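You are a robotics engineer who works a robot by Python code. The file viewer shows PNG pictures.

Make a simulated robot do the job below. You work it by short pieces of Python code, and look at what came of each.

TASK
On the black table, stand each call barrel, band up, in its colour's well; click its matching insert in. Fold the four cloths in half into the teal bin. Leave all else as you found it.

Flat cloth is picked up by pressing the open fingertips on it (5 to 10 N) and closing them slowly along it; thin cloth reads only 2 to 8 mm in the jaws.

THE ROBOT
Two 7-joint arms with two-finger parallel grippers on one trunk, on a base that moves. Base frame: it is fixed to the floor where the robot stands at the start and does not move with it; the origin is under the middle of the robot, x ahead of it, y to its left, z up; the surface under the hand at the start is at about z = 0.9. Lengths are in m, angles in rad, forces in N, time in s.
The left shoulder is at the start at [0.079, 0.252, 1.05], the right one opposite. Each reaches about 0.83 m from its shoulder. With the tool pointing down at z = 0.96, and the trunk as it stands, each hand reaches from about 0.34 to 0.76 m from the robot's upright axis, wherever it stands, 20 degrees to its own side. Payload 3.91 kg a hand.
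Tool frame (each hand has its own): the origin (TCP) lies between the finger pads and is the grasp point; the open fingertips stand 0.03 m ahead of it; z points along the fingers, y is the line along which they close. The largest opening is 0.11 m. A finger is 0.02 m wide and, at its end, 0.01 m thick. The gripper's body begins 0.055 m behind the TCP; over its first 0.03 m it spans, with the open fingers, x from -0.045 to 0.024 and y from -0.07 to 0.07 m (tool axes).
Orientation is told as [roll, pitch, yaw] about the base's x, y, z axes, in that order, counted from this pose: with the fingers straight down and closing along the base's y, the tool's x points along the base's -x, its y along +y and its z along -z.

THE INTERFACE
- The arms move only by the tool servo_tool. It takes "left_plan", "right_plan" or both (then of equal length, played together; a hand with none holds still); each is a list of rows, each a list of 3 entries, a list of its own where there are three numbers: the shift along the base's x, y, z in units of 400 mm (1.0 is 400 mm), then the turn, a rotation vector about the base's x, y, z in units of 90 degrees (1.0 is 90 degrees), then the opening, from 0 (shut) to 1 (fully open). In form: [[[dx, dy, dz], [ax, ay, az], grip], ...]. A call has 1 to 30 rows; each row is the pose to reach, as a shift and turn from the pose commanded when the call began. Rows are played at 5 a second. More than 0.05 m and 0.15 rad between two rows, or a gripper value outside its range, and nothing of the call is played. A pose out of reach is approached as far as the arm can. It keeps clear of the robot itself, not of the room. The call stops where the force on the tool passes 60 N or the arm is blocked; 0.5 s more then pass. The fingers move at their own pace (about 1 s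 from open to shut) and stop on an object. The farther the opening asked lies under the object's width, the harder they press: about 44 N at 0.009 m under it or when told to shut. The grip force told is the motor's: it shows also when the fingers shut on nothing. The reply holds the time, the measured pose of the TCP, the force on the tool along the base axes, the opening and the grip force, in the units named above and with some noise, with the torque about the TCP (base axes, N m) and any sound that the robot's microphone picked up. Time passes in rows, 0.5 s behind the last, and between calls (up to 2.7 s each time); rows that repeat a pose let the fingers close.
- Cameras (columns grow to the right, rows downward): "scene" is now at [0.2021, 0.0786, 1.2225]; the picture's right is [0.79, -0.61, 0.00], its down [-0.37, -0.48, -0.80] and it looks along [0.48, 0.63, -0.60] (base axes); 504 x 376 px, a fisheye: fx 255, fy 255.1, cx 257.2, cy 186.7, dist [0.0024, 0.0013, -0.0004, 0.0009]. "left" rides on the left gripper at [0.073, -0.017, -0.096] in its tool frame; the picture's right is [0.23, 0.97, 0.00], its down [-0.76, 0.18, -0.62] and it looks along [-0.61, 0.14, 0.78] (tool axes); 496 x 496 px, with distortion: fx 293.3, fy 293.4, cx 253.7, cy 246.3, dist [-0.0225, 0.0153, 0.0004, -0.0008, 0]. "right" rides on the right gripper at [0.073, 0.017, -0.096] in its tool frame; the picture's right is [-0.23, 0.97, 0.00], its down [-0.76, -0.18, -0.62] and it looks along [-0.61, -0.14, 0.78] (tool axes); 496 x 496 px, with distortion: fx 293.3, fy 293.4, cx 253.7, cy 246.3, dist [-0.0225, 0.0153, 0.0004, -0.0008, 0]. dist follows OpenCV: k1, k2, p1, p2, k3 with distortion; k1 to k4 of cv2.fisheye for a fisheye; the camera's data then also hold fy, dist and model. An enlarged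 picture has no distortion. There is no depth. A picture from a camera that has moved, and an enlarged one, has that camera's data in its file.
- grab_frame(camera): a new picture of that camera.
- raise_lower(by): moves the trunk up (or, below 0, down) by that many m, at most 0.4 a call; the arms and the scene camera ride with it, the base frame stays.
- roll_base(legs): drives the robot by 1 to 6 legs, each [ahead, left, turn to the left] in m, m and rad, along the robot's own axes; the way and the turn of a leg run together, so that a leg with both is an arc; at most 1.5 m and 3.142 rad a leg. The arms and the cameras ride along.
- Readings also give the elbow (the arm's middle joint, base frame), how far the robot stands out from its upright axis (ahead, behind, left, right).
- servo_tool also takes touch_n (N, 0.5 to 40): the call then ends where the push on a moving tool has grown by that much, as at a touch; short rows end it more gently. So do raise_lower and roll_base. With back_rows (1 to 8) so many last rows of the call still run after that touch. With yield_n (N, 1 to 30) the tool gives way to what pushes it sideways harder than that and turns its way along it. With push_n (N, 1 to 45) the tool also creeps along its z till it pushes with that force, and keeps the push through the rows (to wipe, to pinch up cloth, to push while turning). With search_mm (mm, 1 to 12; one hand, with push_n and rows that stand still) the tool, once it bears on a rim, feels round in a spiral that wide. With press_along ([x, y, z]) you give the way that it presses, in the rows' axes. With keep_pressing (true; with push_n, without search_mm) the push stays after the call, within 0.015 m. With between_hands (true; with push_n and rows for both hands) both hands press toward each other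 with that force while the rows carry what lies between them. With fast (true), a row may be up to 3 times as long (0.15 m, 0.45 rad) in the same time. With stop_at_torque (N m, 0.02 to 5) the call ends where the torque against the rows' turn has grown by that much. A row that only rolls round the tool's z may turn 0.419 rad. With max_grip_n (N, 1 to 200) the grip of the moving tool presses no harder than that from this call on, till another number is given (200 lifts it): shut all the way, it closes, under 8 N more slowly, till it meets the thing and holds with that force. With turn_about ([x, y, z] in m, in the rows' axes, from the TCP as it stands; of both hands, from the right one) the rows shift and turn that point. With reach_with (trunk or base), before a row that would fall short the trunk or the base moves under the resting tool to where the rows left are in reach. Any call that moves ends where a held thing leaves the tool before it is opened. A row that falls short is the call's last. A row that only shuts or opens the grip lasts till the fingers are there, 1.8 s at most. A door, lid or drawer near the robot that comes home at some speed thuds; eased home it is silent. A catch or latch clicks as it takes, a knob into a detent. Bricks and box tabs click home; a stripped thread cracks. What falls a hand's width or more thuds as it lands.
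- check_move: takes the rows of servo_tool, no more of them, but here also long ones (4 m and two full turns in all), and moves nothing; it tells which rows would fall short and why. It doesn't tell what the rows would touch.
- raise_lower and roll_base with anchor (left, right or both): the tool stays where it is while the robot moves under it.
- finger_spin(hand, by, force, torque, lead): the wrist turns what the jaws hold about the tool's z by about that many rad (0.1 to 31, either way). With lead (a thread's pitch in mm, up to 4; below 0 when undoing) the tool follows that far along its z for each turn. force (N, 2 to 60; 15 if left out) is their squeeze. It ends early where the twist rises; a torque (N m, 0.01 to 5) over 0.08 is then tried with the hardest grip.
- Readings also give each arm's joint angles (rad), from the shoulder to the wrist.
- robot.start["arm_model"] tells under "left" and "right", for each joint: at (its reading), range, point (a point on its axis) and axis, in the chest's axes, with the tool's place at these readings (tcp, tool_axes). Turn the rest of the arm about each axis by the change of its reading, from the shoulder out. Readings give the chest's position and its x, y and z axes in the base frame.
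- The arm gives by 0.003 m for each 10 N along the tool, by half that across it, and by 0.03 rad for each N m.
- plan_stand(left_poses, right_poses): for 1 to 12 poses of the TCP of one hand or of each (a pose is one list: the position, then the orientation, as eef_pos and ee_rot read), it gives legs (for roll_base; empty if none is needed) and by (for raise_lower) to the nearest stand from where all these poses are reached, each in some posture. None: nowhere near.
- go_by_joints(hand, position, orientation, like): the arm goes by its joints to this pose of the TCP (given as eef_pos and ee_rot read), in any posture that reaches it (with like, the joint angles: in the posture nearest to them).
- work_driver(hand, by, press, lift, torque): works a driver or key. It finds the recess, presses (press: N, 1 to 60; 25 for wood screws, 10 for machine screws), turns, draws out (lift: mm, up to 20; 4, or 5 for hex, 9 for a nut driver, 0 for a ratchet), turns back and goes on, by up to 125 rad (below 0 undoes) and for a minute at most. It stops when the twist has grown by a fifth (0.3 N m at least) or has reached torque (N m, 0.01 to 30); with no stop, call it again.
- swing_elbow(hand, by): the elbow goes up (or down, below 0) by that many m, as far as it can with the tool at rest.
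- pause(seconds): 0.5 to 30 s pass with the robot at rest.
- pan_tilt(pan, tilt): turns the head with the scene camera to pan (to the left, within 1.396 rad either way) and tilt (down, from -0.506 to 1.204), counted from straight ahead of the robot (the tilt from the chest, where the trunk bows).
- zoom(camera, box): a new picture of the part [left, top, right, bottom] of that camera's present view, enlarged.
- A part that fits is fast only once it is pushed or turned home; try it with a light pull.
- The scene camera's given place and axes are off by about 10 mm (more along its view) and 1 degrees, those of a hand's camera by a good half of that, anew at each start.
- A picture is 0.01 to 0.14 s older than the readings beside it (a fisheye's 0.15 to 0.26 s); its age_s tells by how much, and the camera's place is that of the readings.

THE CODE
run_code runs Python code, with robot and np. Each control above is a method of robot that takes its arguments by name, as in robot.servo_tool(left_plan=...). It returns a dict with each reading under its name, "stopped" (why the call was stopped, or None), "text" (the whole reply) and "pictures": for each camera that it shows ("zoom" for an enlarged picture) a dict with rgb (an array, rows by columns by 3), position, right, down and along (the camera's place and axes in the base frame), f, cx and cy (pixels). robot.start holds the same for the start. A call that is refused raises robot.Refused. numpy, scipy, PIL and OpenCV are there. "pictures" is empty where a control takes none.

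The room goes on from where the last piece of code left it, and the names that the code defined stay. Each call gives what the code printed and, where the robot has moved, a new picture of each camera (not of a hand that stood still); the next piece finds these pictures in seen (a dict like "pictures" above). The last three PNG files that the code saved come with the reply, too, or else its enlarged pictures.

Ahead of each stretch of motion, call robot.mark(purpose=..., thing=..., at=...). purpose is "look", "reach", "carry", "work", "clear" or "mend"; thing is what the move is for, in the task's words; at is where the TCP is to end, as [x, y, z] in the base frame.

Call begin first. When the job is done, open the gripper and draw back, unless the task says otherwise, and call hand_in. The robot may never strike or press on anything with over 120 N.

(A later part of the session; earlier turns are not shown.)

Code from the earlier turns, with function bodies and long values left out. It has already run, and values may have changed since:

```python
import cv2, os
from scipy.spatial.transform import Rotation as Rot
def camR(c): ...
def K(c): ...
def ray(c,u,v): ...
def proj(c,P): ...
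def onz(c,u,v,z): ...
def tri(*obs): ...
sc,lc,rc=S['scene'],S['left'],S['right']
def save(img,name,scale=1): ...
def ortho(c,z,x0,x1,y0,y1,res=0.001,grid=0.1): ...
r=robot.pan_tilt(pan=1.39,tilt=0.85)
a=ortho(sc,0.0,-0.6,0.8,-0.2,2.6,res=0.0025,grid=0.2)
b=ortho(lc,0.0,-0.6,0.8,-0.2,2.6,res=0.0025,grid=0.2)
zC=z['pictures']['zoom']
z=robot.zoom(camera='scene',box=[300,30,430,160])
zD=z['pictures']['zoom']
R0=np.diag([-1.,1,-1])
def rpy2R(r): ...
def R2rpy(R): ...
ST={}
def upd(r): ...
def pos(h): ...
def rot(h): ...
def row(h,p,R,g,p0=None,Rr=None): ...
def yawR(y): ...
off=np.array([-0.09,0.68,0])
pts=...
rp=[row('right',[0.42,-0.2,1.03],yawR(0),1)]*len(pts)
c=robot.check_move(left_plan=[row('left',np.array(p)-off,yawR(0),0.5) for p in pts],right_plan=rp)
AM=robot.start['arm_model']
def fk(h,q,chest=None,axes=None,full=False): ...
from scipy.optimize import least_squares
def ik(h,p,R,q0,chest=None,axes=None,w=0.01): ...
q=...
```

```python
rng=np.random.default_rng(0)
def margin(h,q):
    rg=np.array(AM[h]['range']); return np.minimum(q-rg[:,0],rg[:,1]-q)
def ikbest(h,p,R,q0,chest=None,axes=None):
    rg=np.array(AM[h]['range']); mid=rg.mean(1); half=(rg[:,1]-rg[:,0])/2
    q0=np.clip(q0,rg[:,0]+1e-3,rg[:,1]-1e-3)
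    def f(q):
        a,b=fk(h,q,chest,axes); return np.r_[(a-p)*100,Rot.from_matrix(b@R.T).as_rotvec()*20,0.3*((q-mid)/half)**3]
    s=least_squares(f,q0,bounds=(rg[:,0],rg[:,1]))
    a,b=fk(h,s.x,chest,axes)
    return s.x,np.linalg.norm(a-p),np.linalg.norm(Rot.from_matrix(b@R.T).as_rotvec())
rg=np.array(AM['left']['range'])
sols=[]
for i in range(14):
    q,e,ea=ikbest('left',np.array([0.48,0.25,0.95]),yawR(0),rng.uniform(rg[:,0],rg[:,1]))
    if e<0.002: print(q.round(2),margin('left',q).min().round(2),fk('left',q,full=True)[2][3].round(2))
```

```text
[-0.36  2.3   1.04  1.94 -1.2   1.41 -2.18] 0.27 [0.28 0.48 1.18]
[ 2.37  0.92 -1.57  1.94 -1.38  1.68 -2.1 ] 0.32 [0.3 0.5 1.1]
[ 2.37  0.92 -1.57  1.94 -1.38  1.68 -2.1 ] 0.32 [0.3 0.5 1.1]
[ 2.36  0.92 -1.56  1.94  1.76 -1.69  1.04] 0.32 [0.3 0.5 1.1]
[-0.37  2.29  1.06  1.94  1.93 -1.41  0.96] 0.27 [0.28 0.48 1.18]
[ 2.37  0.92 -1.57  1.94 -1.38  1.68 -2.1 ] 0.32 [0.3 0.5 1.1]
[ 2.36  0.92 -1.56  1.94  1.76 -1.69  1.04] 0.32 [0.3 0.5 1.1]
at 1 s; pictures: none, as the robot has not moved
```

```python
robot.mark(purpose='reach',thing='call barrels',at=[0.205,1.08,1.073])
r=upd(robot.roll_base(legs=[[-0.09,0.14,0],[0,0.54,0]]))
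print(r['text'])
r=upd(robot.pan_tilt(pan=0.55,tilt=0.85))
V={}
def grab(n):
    r=robot.grab_frame(camera=n); return r['pictures'][n]
V['s2'],V['l2'],V['r2']=grab('scene'),grab('left'),grab('right')
save(V['s2']['rgb'],'a.png',2.5)
```

```text
time_s: 8.1
left_eef_pos: [0.2056, 1.0862, 1.0737]
left_ee_rot: [0.007, -0.002, 0.0]
left_force: [-0.1, -0.2, -0.2]
left_wrist_torque: [0.03, -0.01, 0.0]
left_gripper_width: 0.1099
left_grip_force: 0.1
left_joint angles: [1.082, 2.053, 0.012, 2.224, 2.244, -1.719, 0.579]
left_elbow: [-0.0589, 1.231, 1.1998]
right_eef_pos: [0.3733, 0.7664, 1.0254]
right_ee_rot: [0.004, -0.007, -0.002]
right_force: [-0.1, -0.2, 0.2]
right_wrist_torque: [0.02, -0.01, 0.01]
right_gripper_width: 0.1099
right_grip_force: 0.0
right_joint angles: [2.482, -0.024, -1.48, 1.368, -1.262, 1.71, -1.709]
right_elbow: [0.302, 0.471, 1.162]
trunk travel left (down, up): [-0.312, 0.202]
robot x, y, heading: [-0.091, 0.6847, -0.002]
stands out: [0.51, 0.31, 0.63, 0.31]
chest position: [-0.0275, 0.6839, 1.0609]
chest axes: [[0.839, 0.0002, -0.5441], [0.0001, 1.0, 0.0004], [0.5441, -0.0004, 0.839]]
head pan, tilt: [1.388, 0.852]
at 10 s; pictures: scene, right, left, a.png
```

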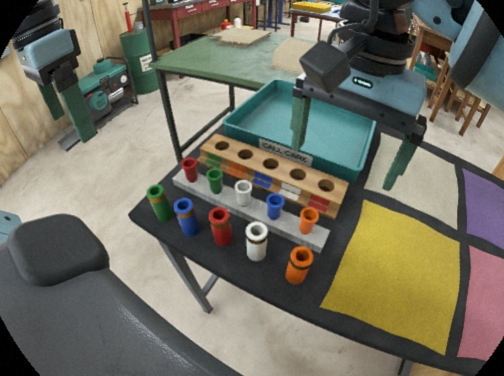

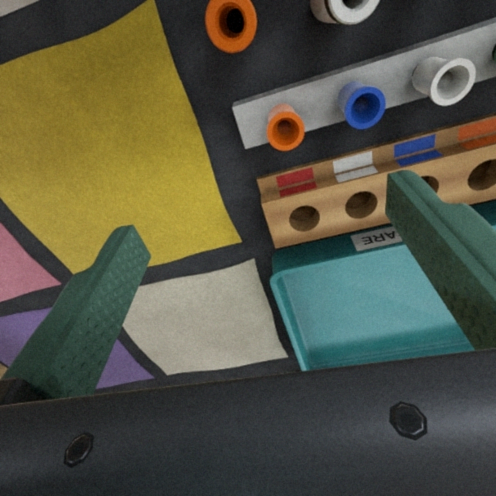

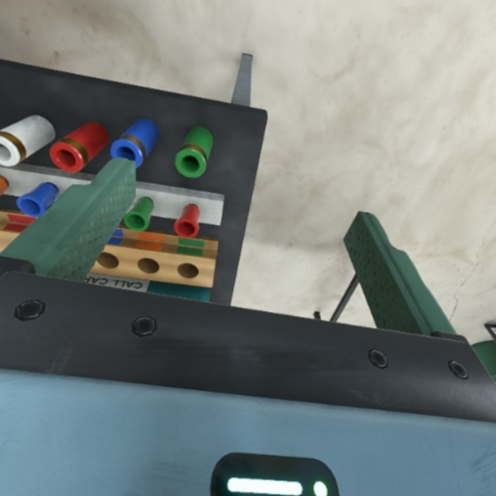

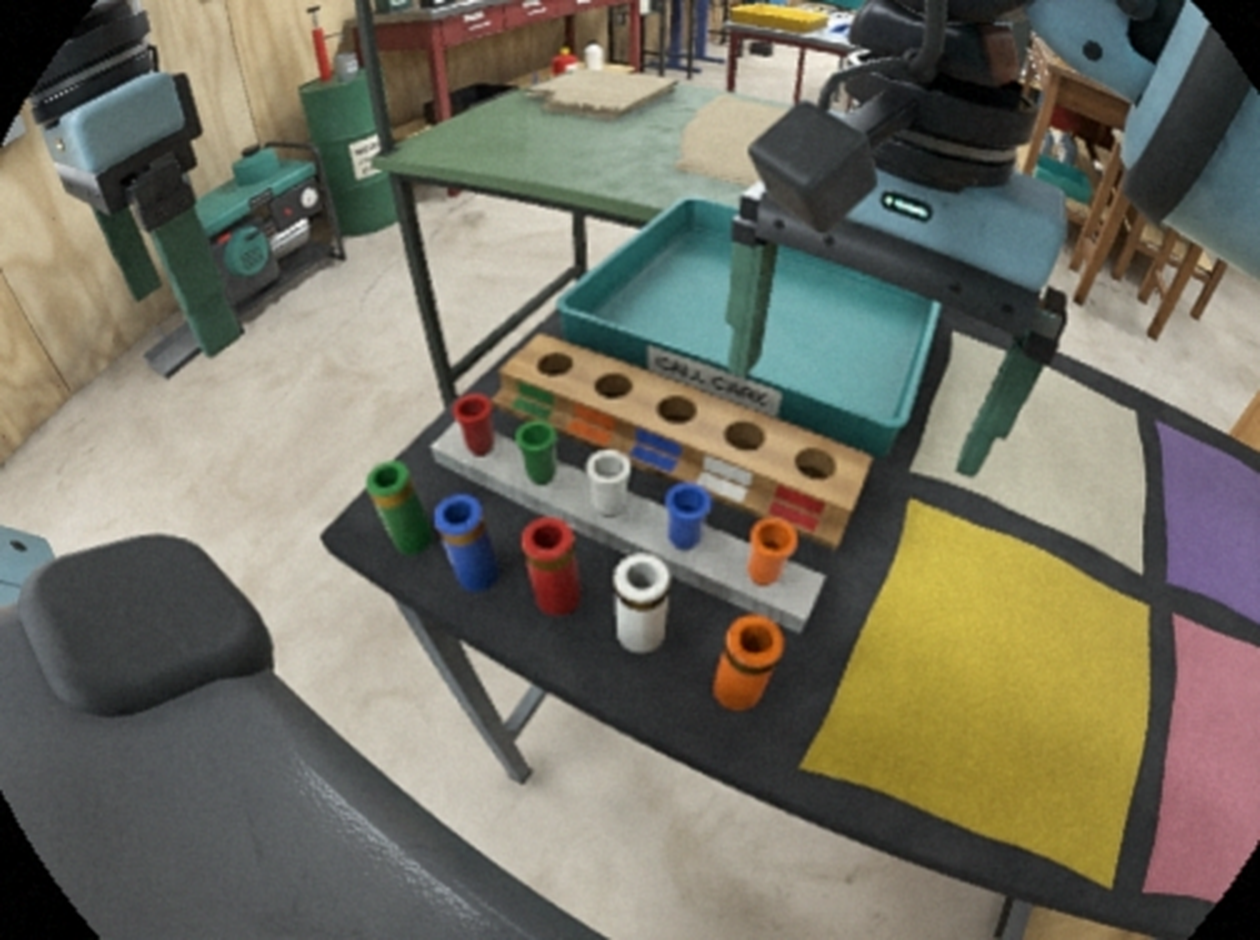

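```python
def zoom(n,box):
    return robot.zoom(camera=n,box=[int(b) for b in box])['pictures']['zoom']
V['zs1']=zoom('scene',[140,130,260,250]); V['zs2']=zoom('scene',[230,160,360,290])
V['zl1']=zoom('left',[90,110,260,290])
for k in ('zs1','zs2','zl1'): save(V[k]['rgb'],k+'.png',2); print({a:b for a,b in V[k].items() if a!='rgb'},V[k]['rgb'].shape)
```

```text
{'position': array([0.1277, 0.7306, 1.2034]), 'right': array([ 0.5222, -0.8529,  0.    ]), 'down': array([-0.6414, -0.3927, -0.6591]), 'along': array([ 0.5621,  0.3442, -0.752 ]), 'f': 974.1, 'cx': 493.0, 'cy': 237.5, 'age_s': 0.179} (504, 504, 3)
{'position': array([0.1277, 0.7306, 1.2034]), 'right': array([ 0.5222, -0.8529,  0.    ]), 'down': array([-0.6414, -0.3927, -0.6591]), 'along': array([ 0.5621,  0.3442, -0.752 ]), 'f': 889.7, 'cx': 100.6, 'cy': 98.8, 'age_s': 0.179} (504, 504, 3)
{'position': array([0.133 , 1.069 , 1.1685]), 'right': array([-0.2278,  0.9737,  0.0052]), 'down': array([0.7588, 0.1741, 0.6276]), 'along': array([ 0.6102,  0.1469, -0.7785]), 'f': 802.8, 'cx': 464.7, 'cy': 375.8, 'age_s': 0.046} (496, 496, 3)
at 10 s; pictures: zs1.png, zs2.png, zl1.png
```

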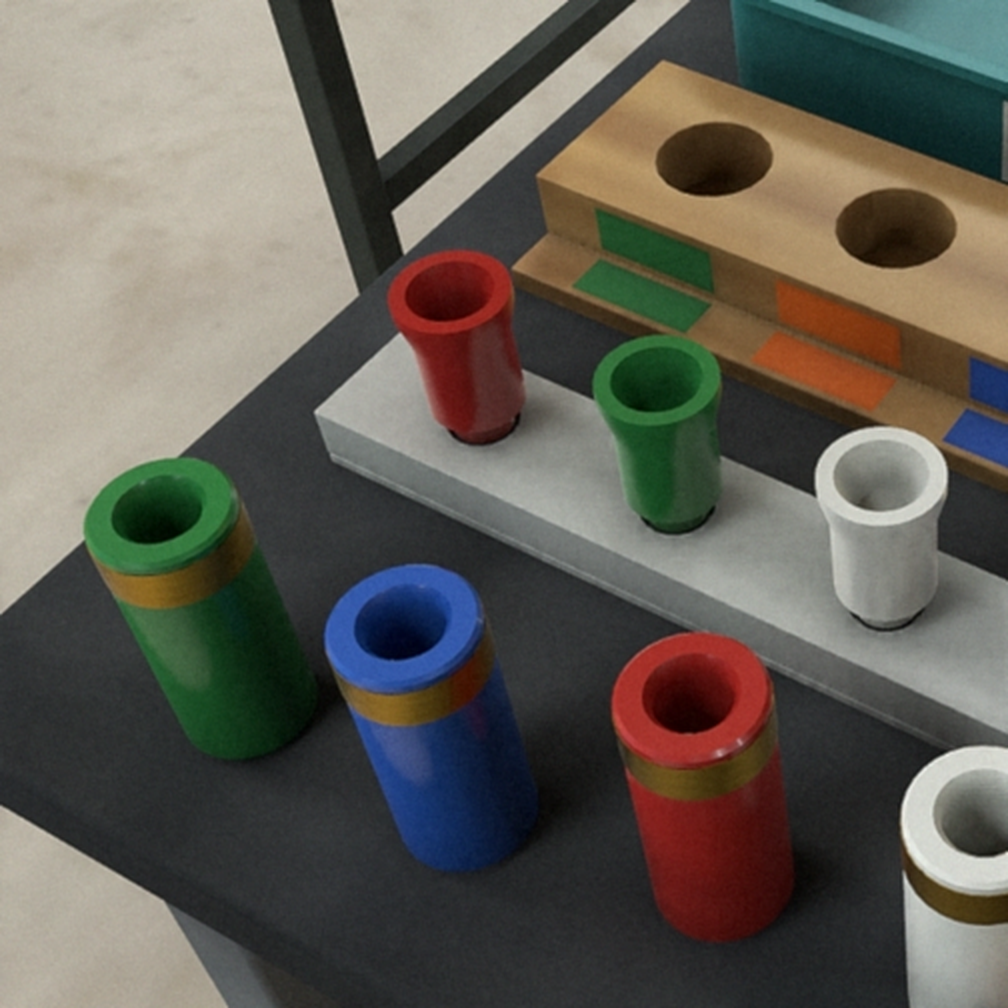

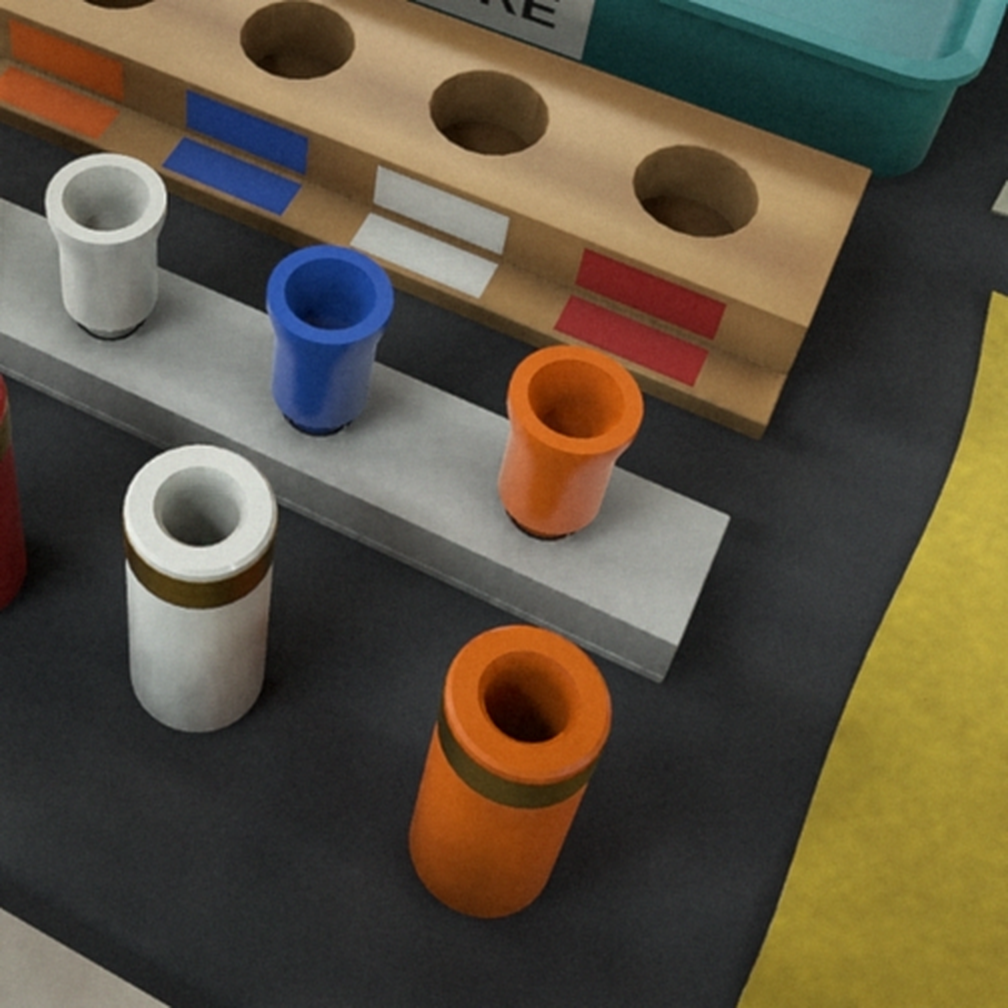

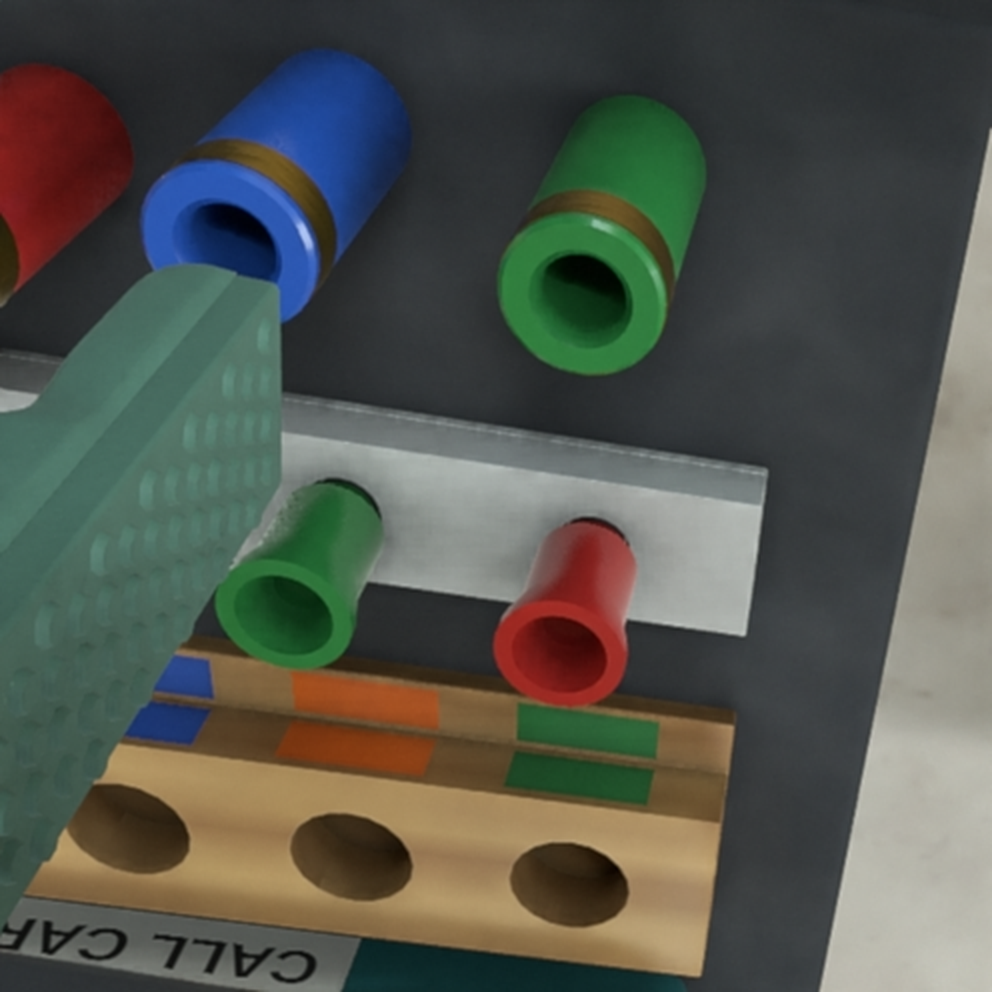

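```python
V['zl2']=zoom('left',[0,100,150,250]); V['zr1']=zoom('right',[200,0,496,296])
V['fl1']=zoom('left',[70,130,160,220]); V['fl2']=zoom('left',[325,190,415,280])
save(V['zl2']['rgb'],'zl2.png',2); save(V['zr1']['rgb'],'zr1.png',2)
save(np.hstack([V['fl1']['rgb'],V['fl2']['rgb']]),'f.png',2)
h='left'
for k,s in (('fl1',-1),('fl2',1)):
    for x in (-0.01,0.01):
        for y in (0.055,0.065):
            print(k,x,y,proj(V[k],pos(h)+rot(h)@np.array([x,s*y,0.03]))*2+np.array([992*(s>0),0]))
```

```text
fl1 -0.01 0.055 [[775.2129 774.538 ]]
fl1 -0.01 0.065 [[542.3746 729.0965]]
fl1 0.01 0.055 [[771.1911 355.0916]]
fl1 0.01 0.065 [[516.3345 300.762 ]]
fl2 -0.01 0.055 [[1260.7276  563.7425]]
fl2 -0.01 0.065 [[1446.4631  599.9912]]
fl2 0.01 0.055 [[1447.8152  226.221 ]]
fl2 0.01 0.065 [[1647.0969  268.7033]]
at 10 s; pictures: zl2.png, zr1.png, f.png
```

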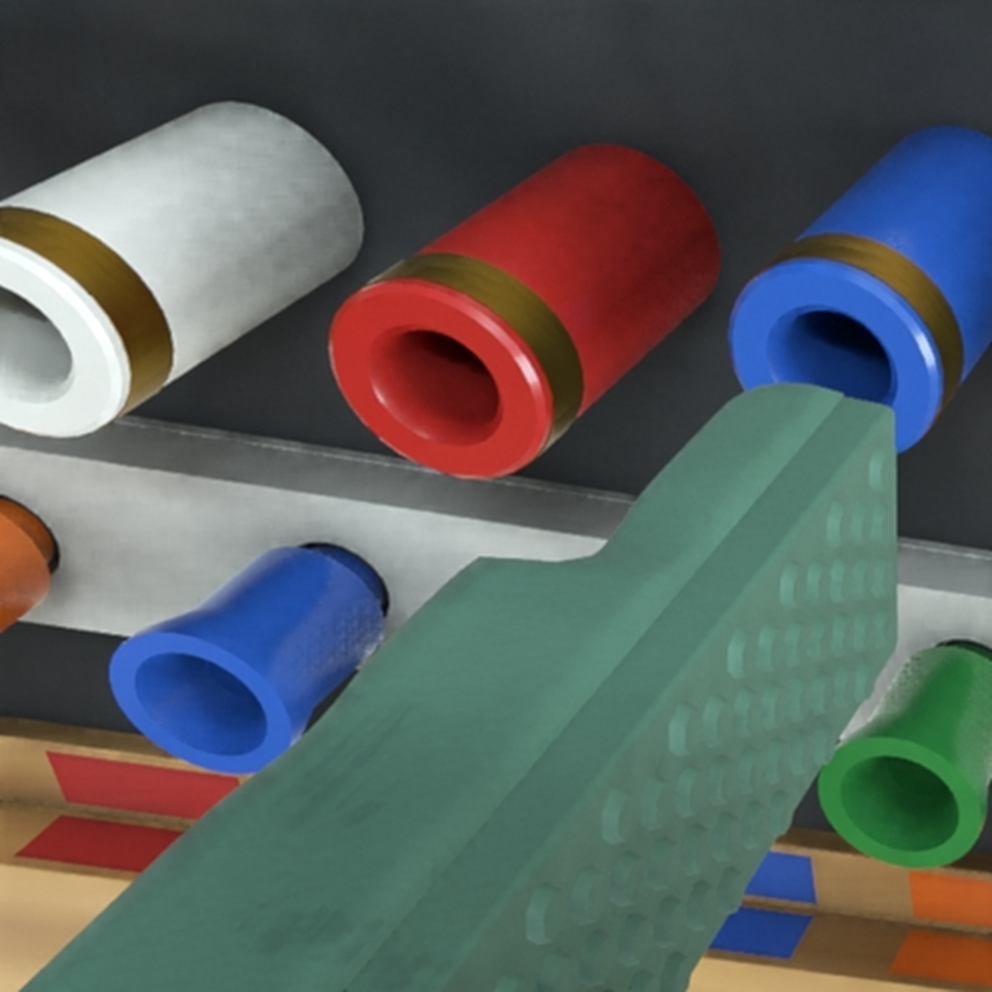

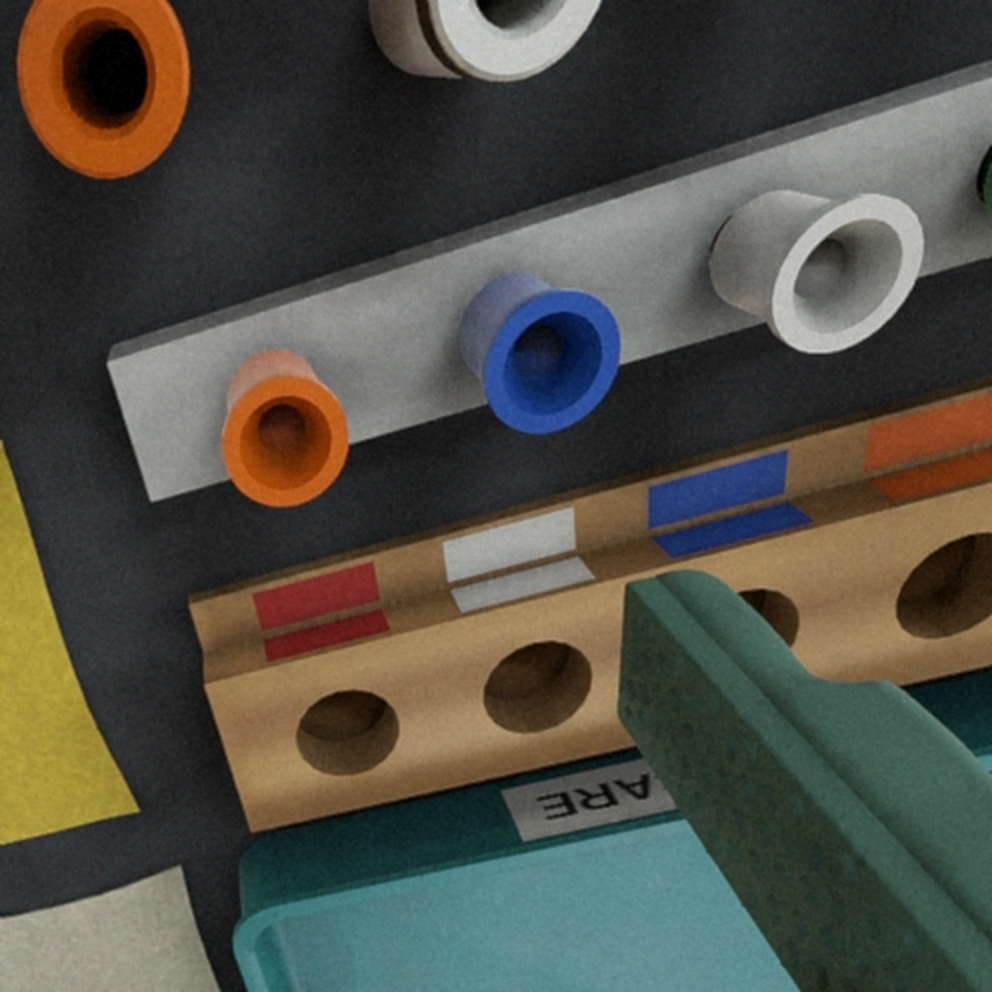

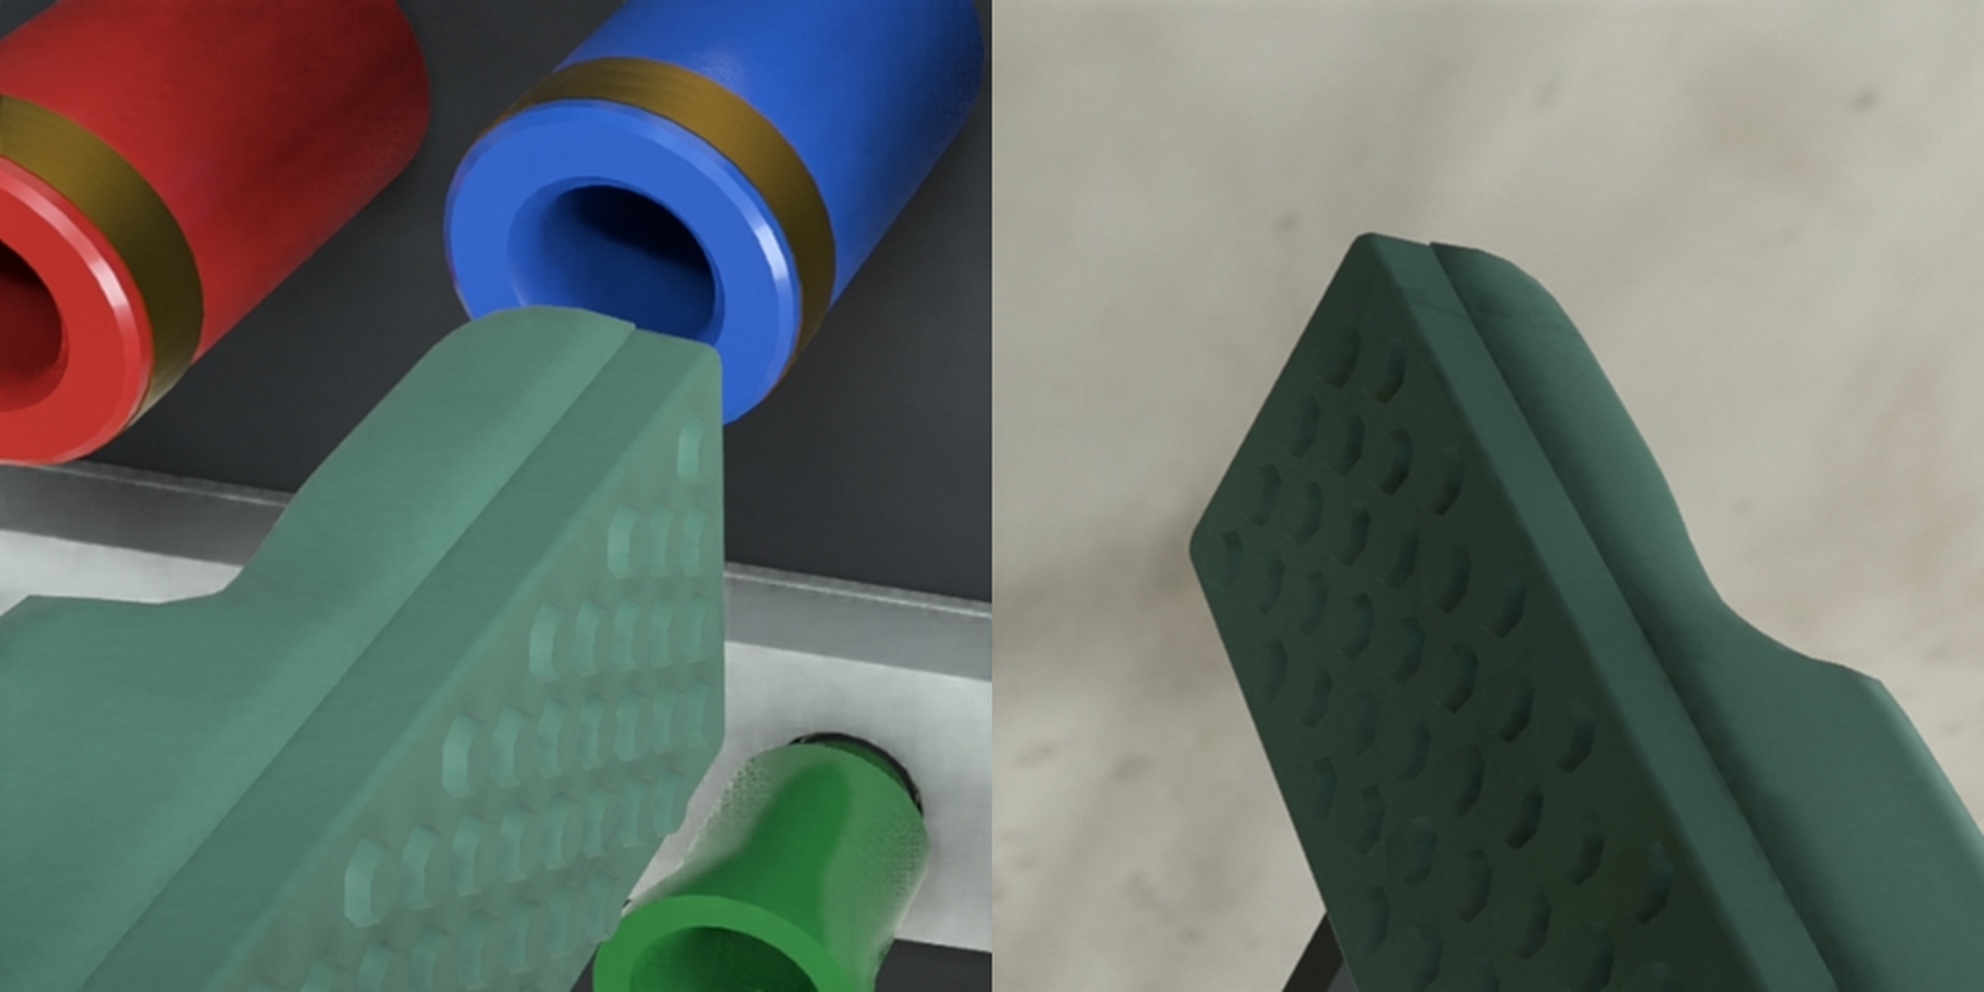

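```python
V['fr1']=zoom('right',[90,200,180,290]); V['fr2']=zoom('right',[365,150,455,240])
save(np.hstack([V['fr1']['rgb'],V['fr2']['rgb']]),'f.png',2)
for k in ('fl1','fl2'): V[k]['tool']=(pos('left'),rot('left'))
for k in ('fr1','fr2'): V[k]['tool']=(pos('right'),rot('right'))
OBS={ 'zs1':dict(Bg=(162,512),Bb=(404,624),Br=(692,696),Ir=(451,292),Ig=(657,381),Iw=(882,476),Wg=(714,159),Wo=(896,228),wFL=(664,61),wNL=(537,176),gNL=(314,412)),
 'zs2':dict(Bw=(200,510),Bo=(527,700),Iw=(106,198),Ib=(330,294),Io=(575,399),Wb=(297,40),Ww=(489,112),Wr=(696,191),wFR=(869,171),wNR=(807,326),gFR=(729,517),gNR=(679,647)),
 'zl1':dict(Bg=(583,292),Ig=(286,613),Ir=(560,653),Wb=(128,828),Wo=(352,856),Wg=(569,884),wFL=(701,976),wNL=(722,822),gNL=(760,504)),
 'zl2':dict(Br=(437,382),Ib=(200,701),Ig=(903,801),Bb=(834,360)),
 'zr1':dict(Bo=(104,72),Io=(285,440),Ib=(551,361),Iw=(847,273),Wr=(348,732),Ww=(538,686),wFR=(252,832),wNR=(206,685),gFR=(151,501),gNR=(107,362))}
names=sorted({n for o in OBS.values() for n in o})
for n in names:
    ob=[(V[k],o[n][0]/2,o[n][1]/2) for k,o in OBS.items() if n in o]
    if len(ob)>1: print(n,*tri(*ob))
```

```text
Bb [0.2764 0.9673 0.8696] [0.0001, 0.0001]
Bg [0.2705 1.0339 0.8708] [0.0003, 0.0003]
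Bo [0.3035 0.7635 0.8547] [0.0044, 0.0044]
Br [0.2949 0.9046 0.8678] [0.0005, 0.0005]
Ib [0.3764 0.8508 0.862 ] [0.0069, 0.0038, 0.0101]
Ig [0.3691 0.9732 0.8588] [0.0002, 0.0001, 0.0001]
Io [0.3983 0.7897 0.8282] [0.0046, 0.0046]
Ir [0.3651 1.036  0.8607] [0.0003, 0.0003]
Iw [0.3777 0.9179 0.855 ] [0.0062, 0.0061, 0.0122]
Wb [0.4863 0.9152 0.8191] [0.0001, 0.0001]
Wg [0.4778 1.0417 0.8223] [0.0003, 0.0003]
Wo [0.4821 0.9787 0.8206] [0.0002, 0.0002]
Wr [0.5701 0.8015 0.7344] [0.0034, 0.0034]
Ww [0.5481 0.8783 0.757 ] [0.0078, 0.0078]
gFR [0.4283 0.7428 0.7672] [0.002, 0.002]
gNL [0.3413 1.076  0.8158] [0.0, 0.0]
gNR [0.3765 0.7406 0.7784] [0.0029, 0.0029]
wFL [0.5095 1.0855 0.8212] [0.0003, 0.0003]
wFR [0.6284 0.749  0.7207] [0.0015, 0.0015]
wNL [0.4435 1.0823 0.8223] [0.0004, 0.0004]
wNR [0.5165 0.7457 0.7545] [0.0009, 0.0009]
at 10 s; pictures: f.png
```

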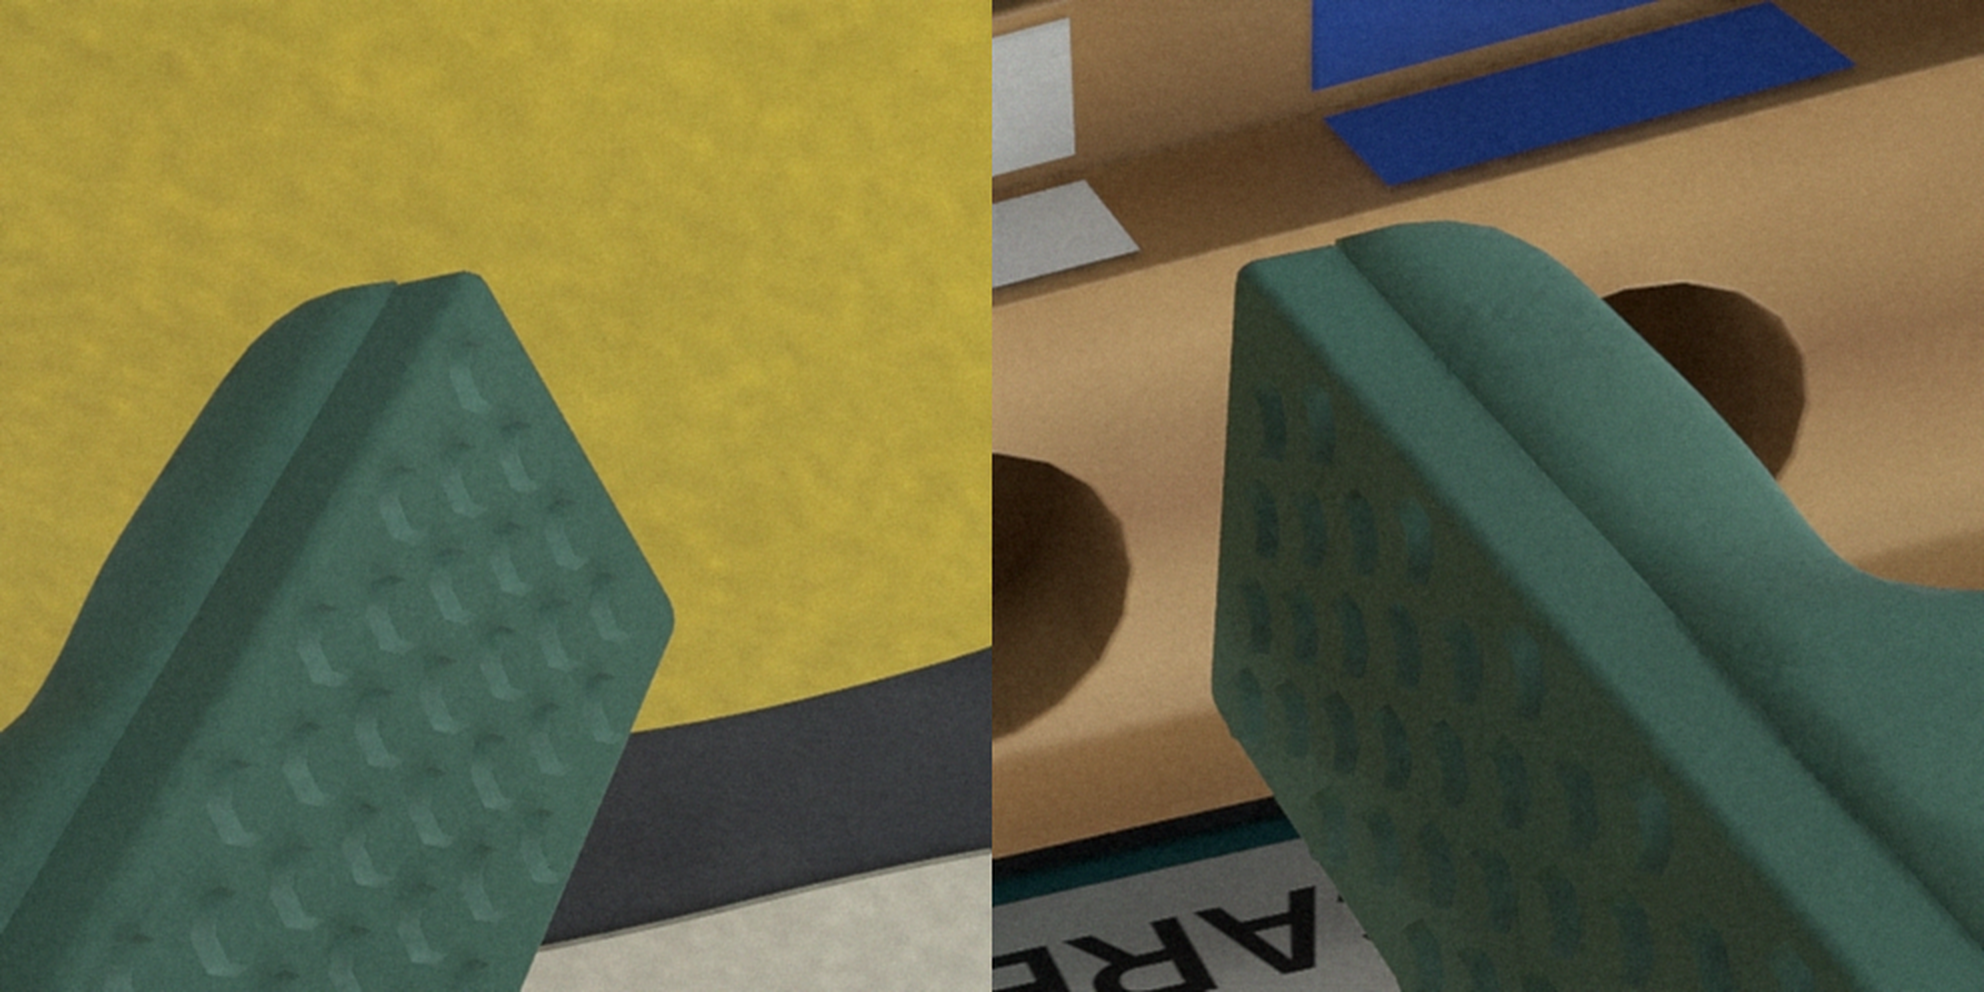

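```python
CAM={'zs1':'scene','zs2':'scene','zl1':'left','zl2':'left','zr1':'right','fl1':'left','fl2':'left','fr1':'right','fr2':'right'}
GRP={'zs1':'s2','zs2':'s2','zl1':'l2','zl2':'l2','zr1':'r2'}
FING=[('fl1',(0.01,-0.055),(722,343)),('fl1',(-0.01,-0.055),(726,752)),('fl2',(0.01,0.055),(1362-992,230)),('fl2',(-0.01,0.055),(1186-992,548)),
      ('fr1',(0.01,-0.055),(478,269)),('fr1',(-0.01,-0.055),(679,616)),('fr2',(0.01,0.055),(1238-992,262)),('fr2',(-0.01,0.055),(1211-992,700))]
def corr(c,d,g=None):
    c2=dict(c); Rn=camR(c); U,_,Vt=np.linalg.svd(Rn); Rn=U@Vt
    R=Rn@Rot.from_rotvec(d[3:6]).as_matrix(); p=np.array(c['position'])+Rn@d[:3]
    if g is not None:
        p=p+g[:3]; R=Rot.from_rotvec(g[3:6]).as_matrix()@R
    c2['position']=p; c2['right'],c2['down'],c2['along']=R.T
    return c2
def run_ba(P0,gsig=None,verbose=True):
    names=sorted({n for o in OBS.values() for n in o}); cams=['scene','left','right']; grps=sorted(set(GRP[k] for k in OBS))
    gsig=gsig or {}
    def unpack(x):
        D={c:x[6*i:6*i+6] for i,c in enumerate(cams)}; o=18
        G={g:x[o+6*i:o+6*i+6] for i,g in enumerate(grps)}; o+=6*len(grps)
        P={n:x[o+3*i:o+3*i+3] for i,n in enumerate(names)}
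        return D,G,P,x[-1]
    def f(x,show=False):
        D,G,P,fw=unpack(x); res=[]
        for k,o in OBS.items():
            c=corr(V[k],D[CAM[k]],G[GRP[k]]); ns=list(o)
            e=(proj(c,[P[n] for n in ns])-np.array([o[n] for n in ns])/2)/1.0
            if show: print(k,np.abs(e).max().round(2),ns[np.abs(e).max(1).argmax()])
            res.append(e.ravel())
        for k,(a,b),uv in FING:
            c=corr(V[k],D[CAM[k]]); p,R=V[k]['tool']
            e=(proj(c,p+R@np.array([a*(1+fw),b,0.03]))[0]-np.array(uv)/2)/3
            if show: print(k,(e*3).round(1),end=' ')
            res.append(e)
        res.append([fw/0.05])
        res.append(D['scene']/np.array([.008,.008,.014,.012,.012,.012]))
        for c in ('left','right'): res.append(D[c]/np.array([.004,.004,.006,.007,.007,.007]))
        for g in grps:
            s=gsig.get(g,(0.0015,0.003)); res.append(G[g]/np.array([s[0]]*3+[s[1]]*3))
        for pre in (('B',),('I',),('W','w'),('g',)):
            zs=np.array([P[n][2] for n in names if n[0] in pre])
            if len(zs)>1: res.append((zs-zs.mean())/0.0003)
        return np.concatenate(res)
    x0=np.r_[np.zeros(18+6*len(grps)),np.concatenate([P0[n] for n in names]),0]
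    s=least_squares(f,x0,x_scale=0.001,loss='soft_l1',f_scale=2)
    if verbose: f(s.x,True); print()
    return unpack(s.x)
hz={'B':0.868,'I':0.86,'W':0.822,'w':0.822,'g':0.81}
P0={}
for k,o in OBS.items():
    for n,(u,v) in o.items(): P0.setdefault(n,onz(V[k],u/2,v/2,hz[n[0]]))
D,G,P,fw=run_ba(P0)
print(D,G,fw,sep='\n')
for n in P: print(n,P[n])
```

```text
zs1 0.65 Bg
zs2 0.55 Ib
zl1 0.62 Bg
zl2 0.46 Br
zr1 0.62 wFR
fl1 [-0.5  2.1] fl1 [-0.1 -2.3] fl2 [ 0.1 -0.8] fl2 [0.6 0.6] fr1 [-0.2 -1. ] fr1 [1.3 1.3] fr2 [-0.8 -0.9] fr2 [0.1 0.6] 
{'scene': array([-0.0053, -0.0016,  0.0088,  0.0087,  0.0005, -0.0185]), 'left': array([ 0.0024,  0.0006, -0.002 , -0.0017,  0.0045, -0.0066]), 'right': array([-0.0013, -0.0073,  0.0158,  0.0084,  0.0009, -0.0047])}
{'l2': array([ 0.0008,  0.0005, -0.0001,  0.0001, -0.0008,  0.0009]), 'r2': array([-0.0008, -0.0007,  0.0002, -0.0002,  0.0016, -0.0002]), 's2': array([-0.    ,  0.0002, -0.    , -0.0003, -0.0008,  0.0007])}
-0.034513709577539686
Bb [0.2781 0.971  0.871 ]
Bg [0.272  1.0374 0.8709]
Bo [0.3027 0.7665 0.8709]
Br [0.2965 0.9092 0.871 ]
Bw [0.3044 0.8438 0.8709]
Ib [0.3768 0.8523 0.8623]
Ig [0.3693 0.9782 0.8622]
Io [0.3806 0.7897 0.8623]
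Ir [0.3657 1.0406 0.8623]
Iw [0.3732 0.9153 0.8623]
Wb [0.4848 0.9224 0.8255]
Wg [0.4772 1.0477 0.8256]
Wo [0.4809 0.985  0.8255]
Wr [0.4927 0.7963 0.8255]
Ww [0.4889 0.8594 0.8255]
gFR [0.4036 0.7495 0.8156]
gNL [0.3429 1.0806 0.8157]
gNR [0.3635 0.7467 0.8156]
wFL [0.5074 1.0912 0.8255]
wFR [0.5275 0.7572 0.8255]
wNL [0.4427 1.0874 0.8254]
wNR [0.4635 0.7533 0.8255]
at 10 s; pictures: none, as the robot has not moved
```

```python
def cv(k): return corr(V[k],D[CAM[k]],G.get(GRP.get(k)))
def circle(c,r,n=72):
    a=np.linspace(0,2*np.pi,n,endpoint=False); return np.array(c)+np.c_[r*np.cos(a),r*np.sin(a),0*a]
def draw(c,curves,scale=2,col=(255,0,255)):
    im=cv2.resize(np.ascontiguousarray(c['rgb']).astype(np.uint8),None,fx=scale,fy=scale,interpolation=cv2.INTER_CUBIC)
    for C in curves:
        for u,v in proj(c,C):
            cv2.circle(im,(int(round(u*scale*4)),int(round(v*scale*4))),4,col,-1,cv2.LINE_AA,2)
    return im
def rad(k,n,pts):
    c=cv(k); return [round(float(np.linalg.norm(onz(c,u/2,v/2,P[n][2])-P[n])*2000),1) for u,v in pts]
print('barrel out',rad('zs2','Bw',[(123,515),(278,510)]),rad('zr1','Bo',[(18,65),(190,75),(105,179)]))
print('bore mouth',rad('zs2','Bw',[(154,507),(245,507)]),rad('zr1','Bo',[(62,70),(154,70)]))
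print('well',rad('zs2','Wr',[(633,187),(759,198),(697,145),(697,237)]),rad('zl1','Wg',[(510,880),(629,888),(569,842),(569,927)]))
print('insert top',rad('zs2','Io',[(508,395),(643,403)]),rad('zl1','Ir',[(494,650),(628,655)]))
cur=[]
for n in P:
    if n[0]=='B': cur+=[circle(P[n]-[0,0,0.001],0.015,36),circle(P[n]-[0,0,0.076],0.015,36)]
    if n[0]=='W': cur+=[circle(P[n],0.016,36),circle(P[n]-[0,0,0.024],0.016,36)]
    if n[0]=='I': cur+=[circle(P[n],0.014,36),circle(P[n]-[0,0,0.04],0.0115,36)]
save(draw(cv('zs2'),cur),'a.png'); save(draw(cv('zl1'),cur),'b.png')
```

```text
barrel out [32.8, 33.2] [32.2, 33.0, 34.0]
bore mouth [19.7, 19.3] [15.6, 19.3]
well [35.1, 35.3, 36.9, 34.5] [35.0, 34.7, 33.6, 36.5]
insert top [30.7, 31.2] [30.9, 31.6]
at 10 s; pictures: a.png, b.png
```

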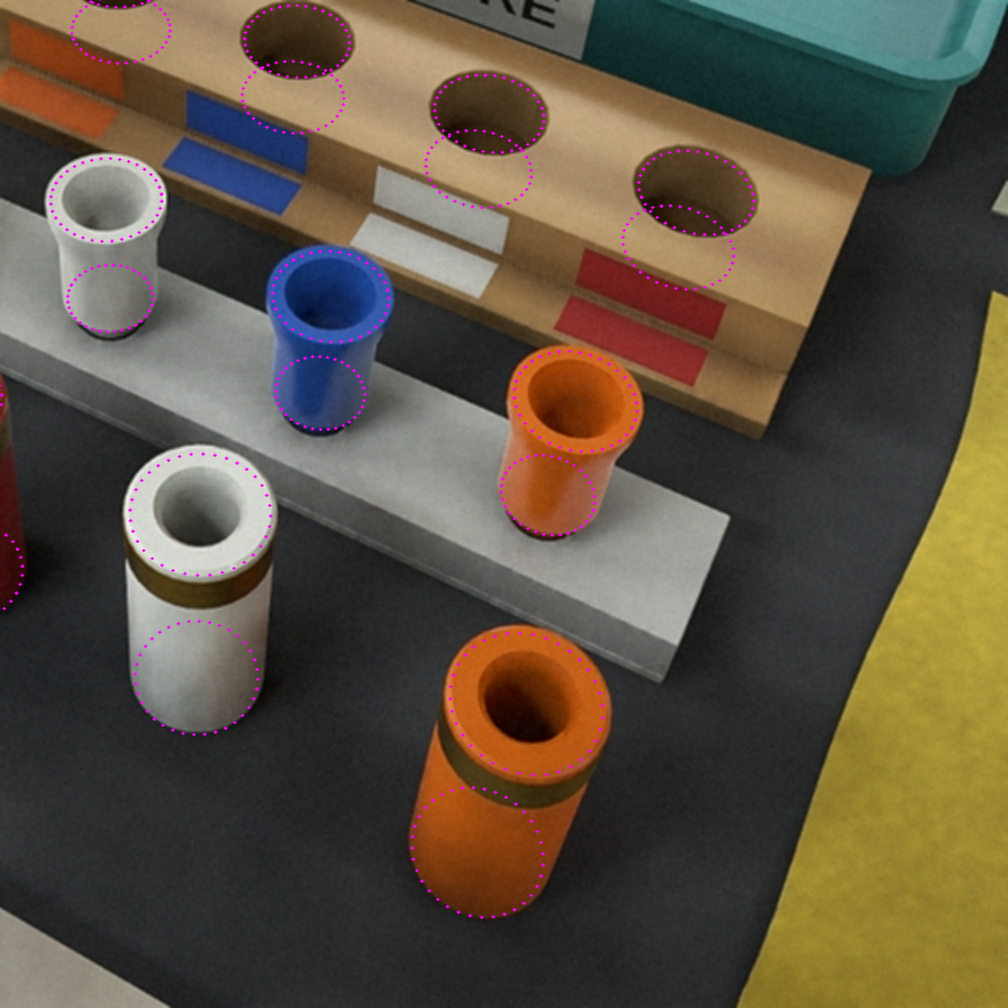

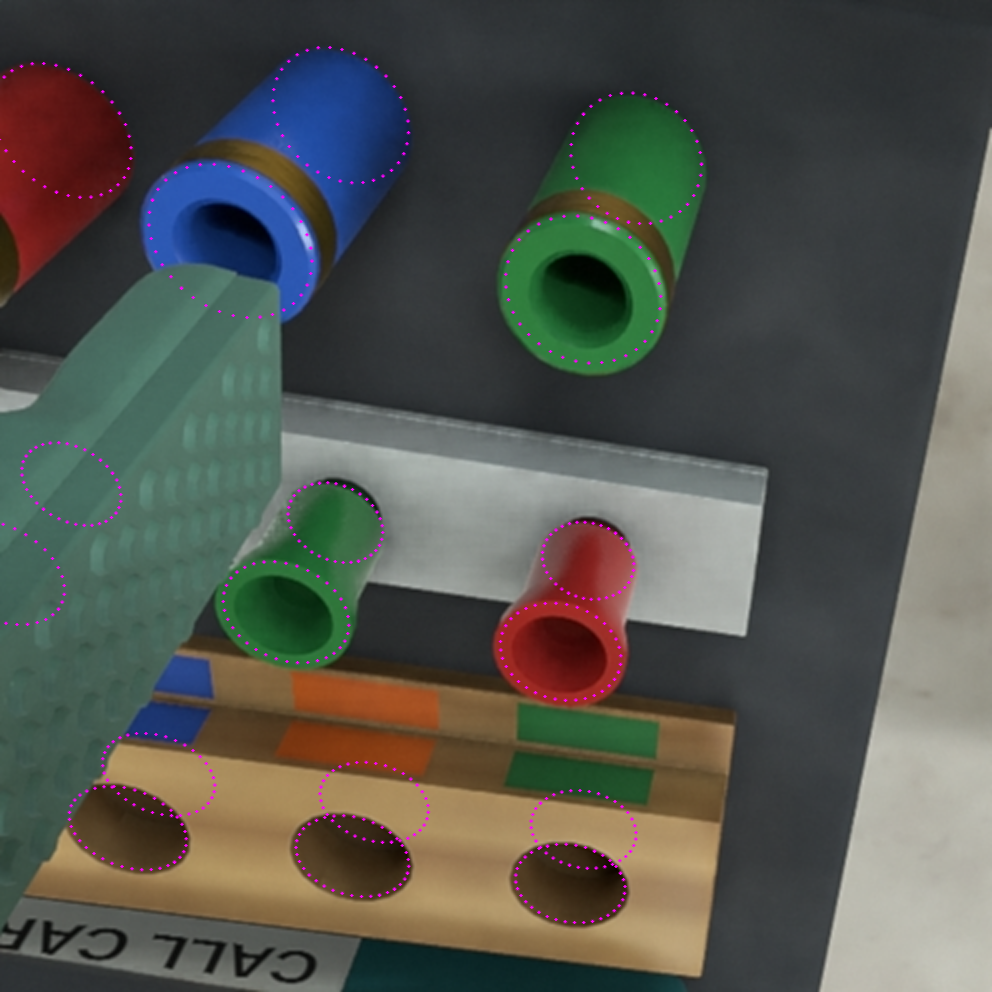

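```python
YAW=0.06
qa=np.array(ST['left_joint angles'])
qb,e,ea=ikbest('left',np.array([0.272,1.037,0.98]),yawR(YAW),np.array([2.36,0.92,-1.56,1.94,1.76,-1.69,1.04]))
print(qb.round(2),e,ea)
for t in np.linspace(0,1,6):
    p,T,J,_=fk('left',qa+(qb-qa)*t,full=True); print(p.round(3),R2rpy(T).round(2),J[3].round(2))
q=qb
for n,dz in [('Bg',0),('Wg',0.09),('Wg',0),('Bb',0),('Wb',0),('Br',0),('Wr',0.14),('Wr',0.05),('Bw',0),('Bo',0.09),('Bo',0),('Io',0)]:
    q,e,ea=ikbest('left',np.r_[P[n][:2],0.865+dz],yawR(YAW),q); print(n,q.round(2),margin('left',q).min().round(2),round(e,4))
```

```text
[ 2.26  1.37 -1.26  2.28  1.87 -1.87  1.01] 3.182905892975536e-05 0.0002069229108005976
[0.206 1.087 1.074] [ 0.01 -0.    0.  ] [-0.06  1.23  1.2 ]
[0.206 1.102 1.045] [-0.08 -0.01  0.1 ] [-0.06  1.25  1.15]
[0.216 1.1   1.017] [-0.14  0.01  0.13] [-0.04  1.27  1.1 ]
[0.233 1.084 0.995] [-0.15  0.02  0.13] [-0.01  1.27  1.07]
[0.253 1.06  0.983] [-0.1   0.02  0.09] [0.04 1.27 1.06]
[0.272 1.037 0.98 ] [-0.   -0.    0.06] [0.08 1.26 1.07]
Bg [ 1.89  1.44 -1.28  2.36  1.57 -1.62  0.98] 0.15 0.0
Wg [ 2.35  0.94 -1.59  1.5   1.68 -1.73  0.63] 0.28 0.0
Wg [ 2.15  0.96 -1.55  1.55  1.57 -1.59  0.65] 0.42 0.0
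Bb [ 2.08  1.23 -1.48  2.39  1.58 -1.61  1.22] 0.12 0.0
Wb [ 2.18  0.72 -1.61  1.57  1.6  -1.56  0.91] 0.45 0.0
Br [ 2.17  1.   -1.58  2.33  1.59 -1.57  1.39] 0.18 0.0
Wr [ 2.45  0.37 -1.61  1.32  1.83 -1.71  1.03] 0.3 0.0
Wr [ 2.29  0.41 -1.62  1.42  1.7  -1.59  1.07] 0.41 0.0
Bw [ 2.21  0.77 -1.63  2.26  1.6  -1.53  1.55] 0.25 0.0
Bo [ 2.4   0.51 -1.53  2.11  1.85 -1.6   1.66] 0.41 0.0
Bo [ 2.24  0.51 -1.65  2.15  1.62 -1.5   1.7 ] 0.36 0.0
Io [ 2.22  0.55 -1.64  1.92  1.62 -1.52  1.43] 0.49 0.0
at 10 s; pictures: none, as the robot has not moved
```

```python
def brief(r,hs=('left',)):
    s='stopped=%s t=%s'%(r['stopped'],r.get('time_s'))
    for h in hs: s+='\n %s p=%s rot=%s F=%s T=%s w=%s gf=%s'%(h,r[h+'_eef_pos'],r[h+'_ee_rot'],r[h+'_force'],r[h+'_wrist_torque'],r[h+'_gripper_width'],r[h+'_grip_force'])
    known=set(robot.start.keys())
    for k in r:
        if k not in known: s+='\n  * %s: %s'%(k,r[k])
    print(s)
robot.mark(purpose='reach',thing='green call barrel',at=[0.272,1.037,0.865])
r=upd(robot.go_by_joints(hand='left',position=[0.272,1.037,0.98],orientation=[0,0,YAW],like=[float(x) for x in qb]))
brief(r); print(r['left_joint angles'])
V['zl3']=zoom('left',[130,0,330,200]); V['zl4']=zoom('left',[120,140,320,340])
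for k in ('zl3','zl4'): CAM[k]='left'; GRP[k]='l3'
cur=[]
for n in P:
    if n[0]=='B': cur+=[circle(P[n]-[0,0,0.001],0.0165,36),circle(P[n],0.0097,24)]
    if n[0]=='W': cur+=[circle(P[n],0.0175,36)]
    if n[0]=='I': cur+=[circle(P[n],0.0155,36)]
save(draw(cv('zl3'),cur),'a.png'); save(draw(cv('zl4'),cur),'b.png')
```

```text
stopped=None t=12.8
 left p=[0.2718, 1.0372, 0.9801] rot=[-0.004, 0.004, 0.061] F=[-0.3, -0.1, -0.1] T=[0.01, -0.03, 0.0] w=0.1099 gf=0.1
[2.183, 1.37, -1.175, 2.276, 1.873, -1.89, 1.019]
at 13 s; pictures: scene, left, a.png, b.png
```

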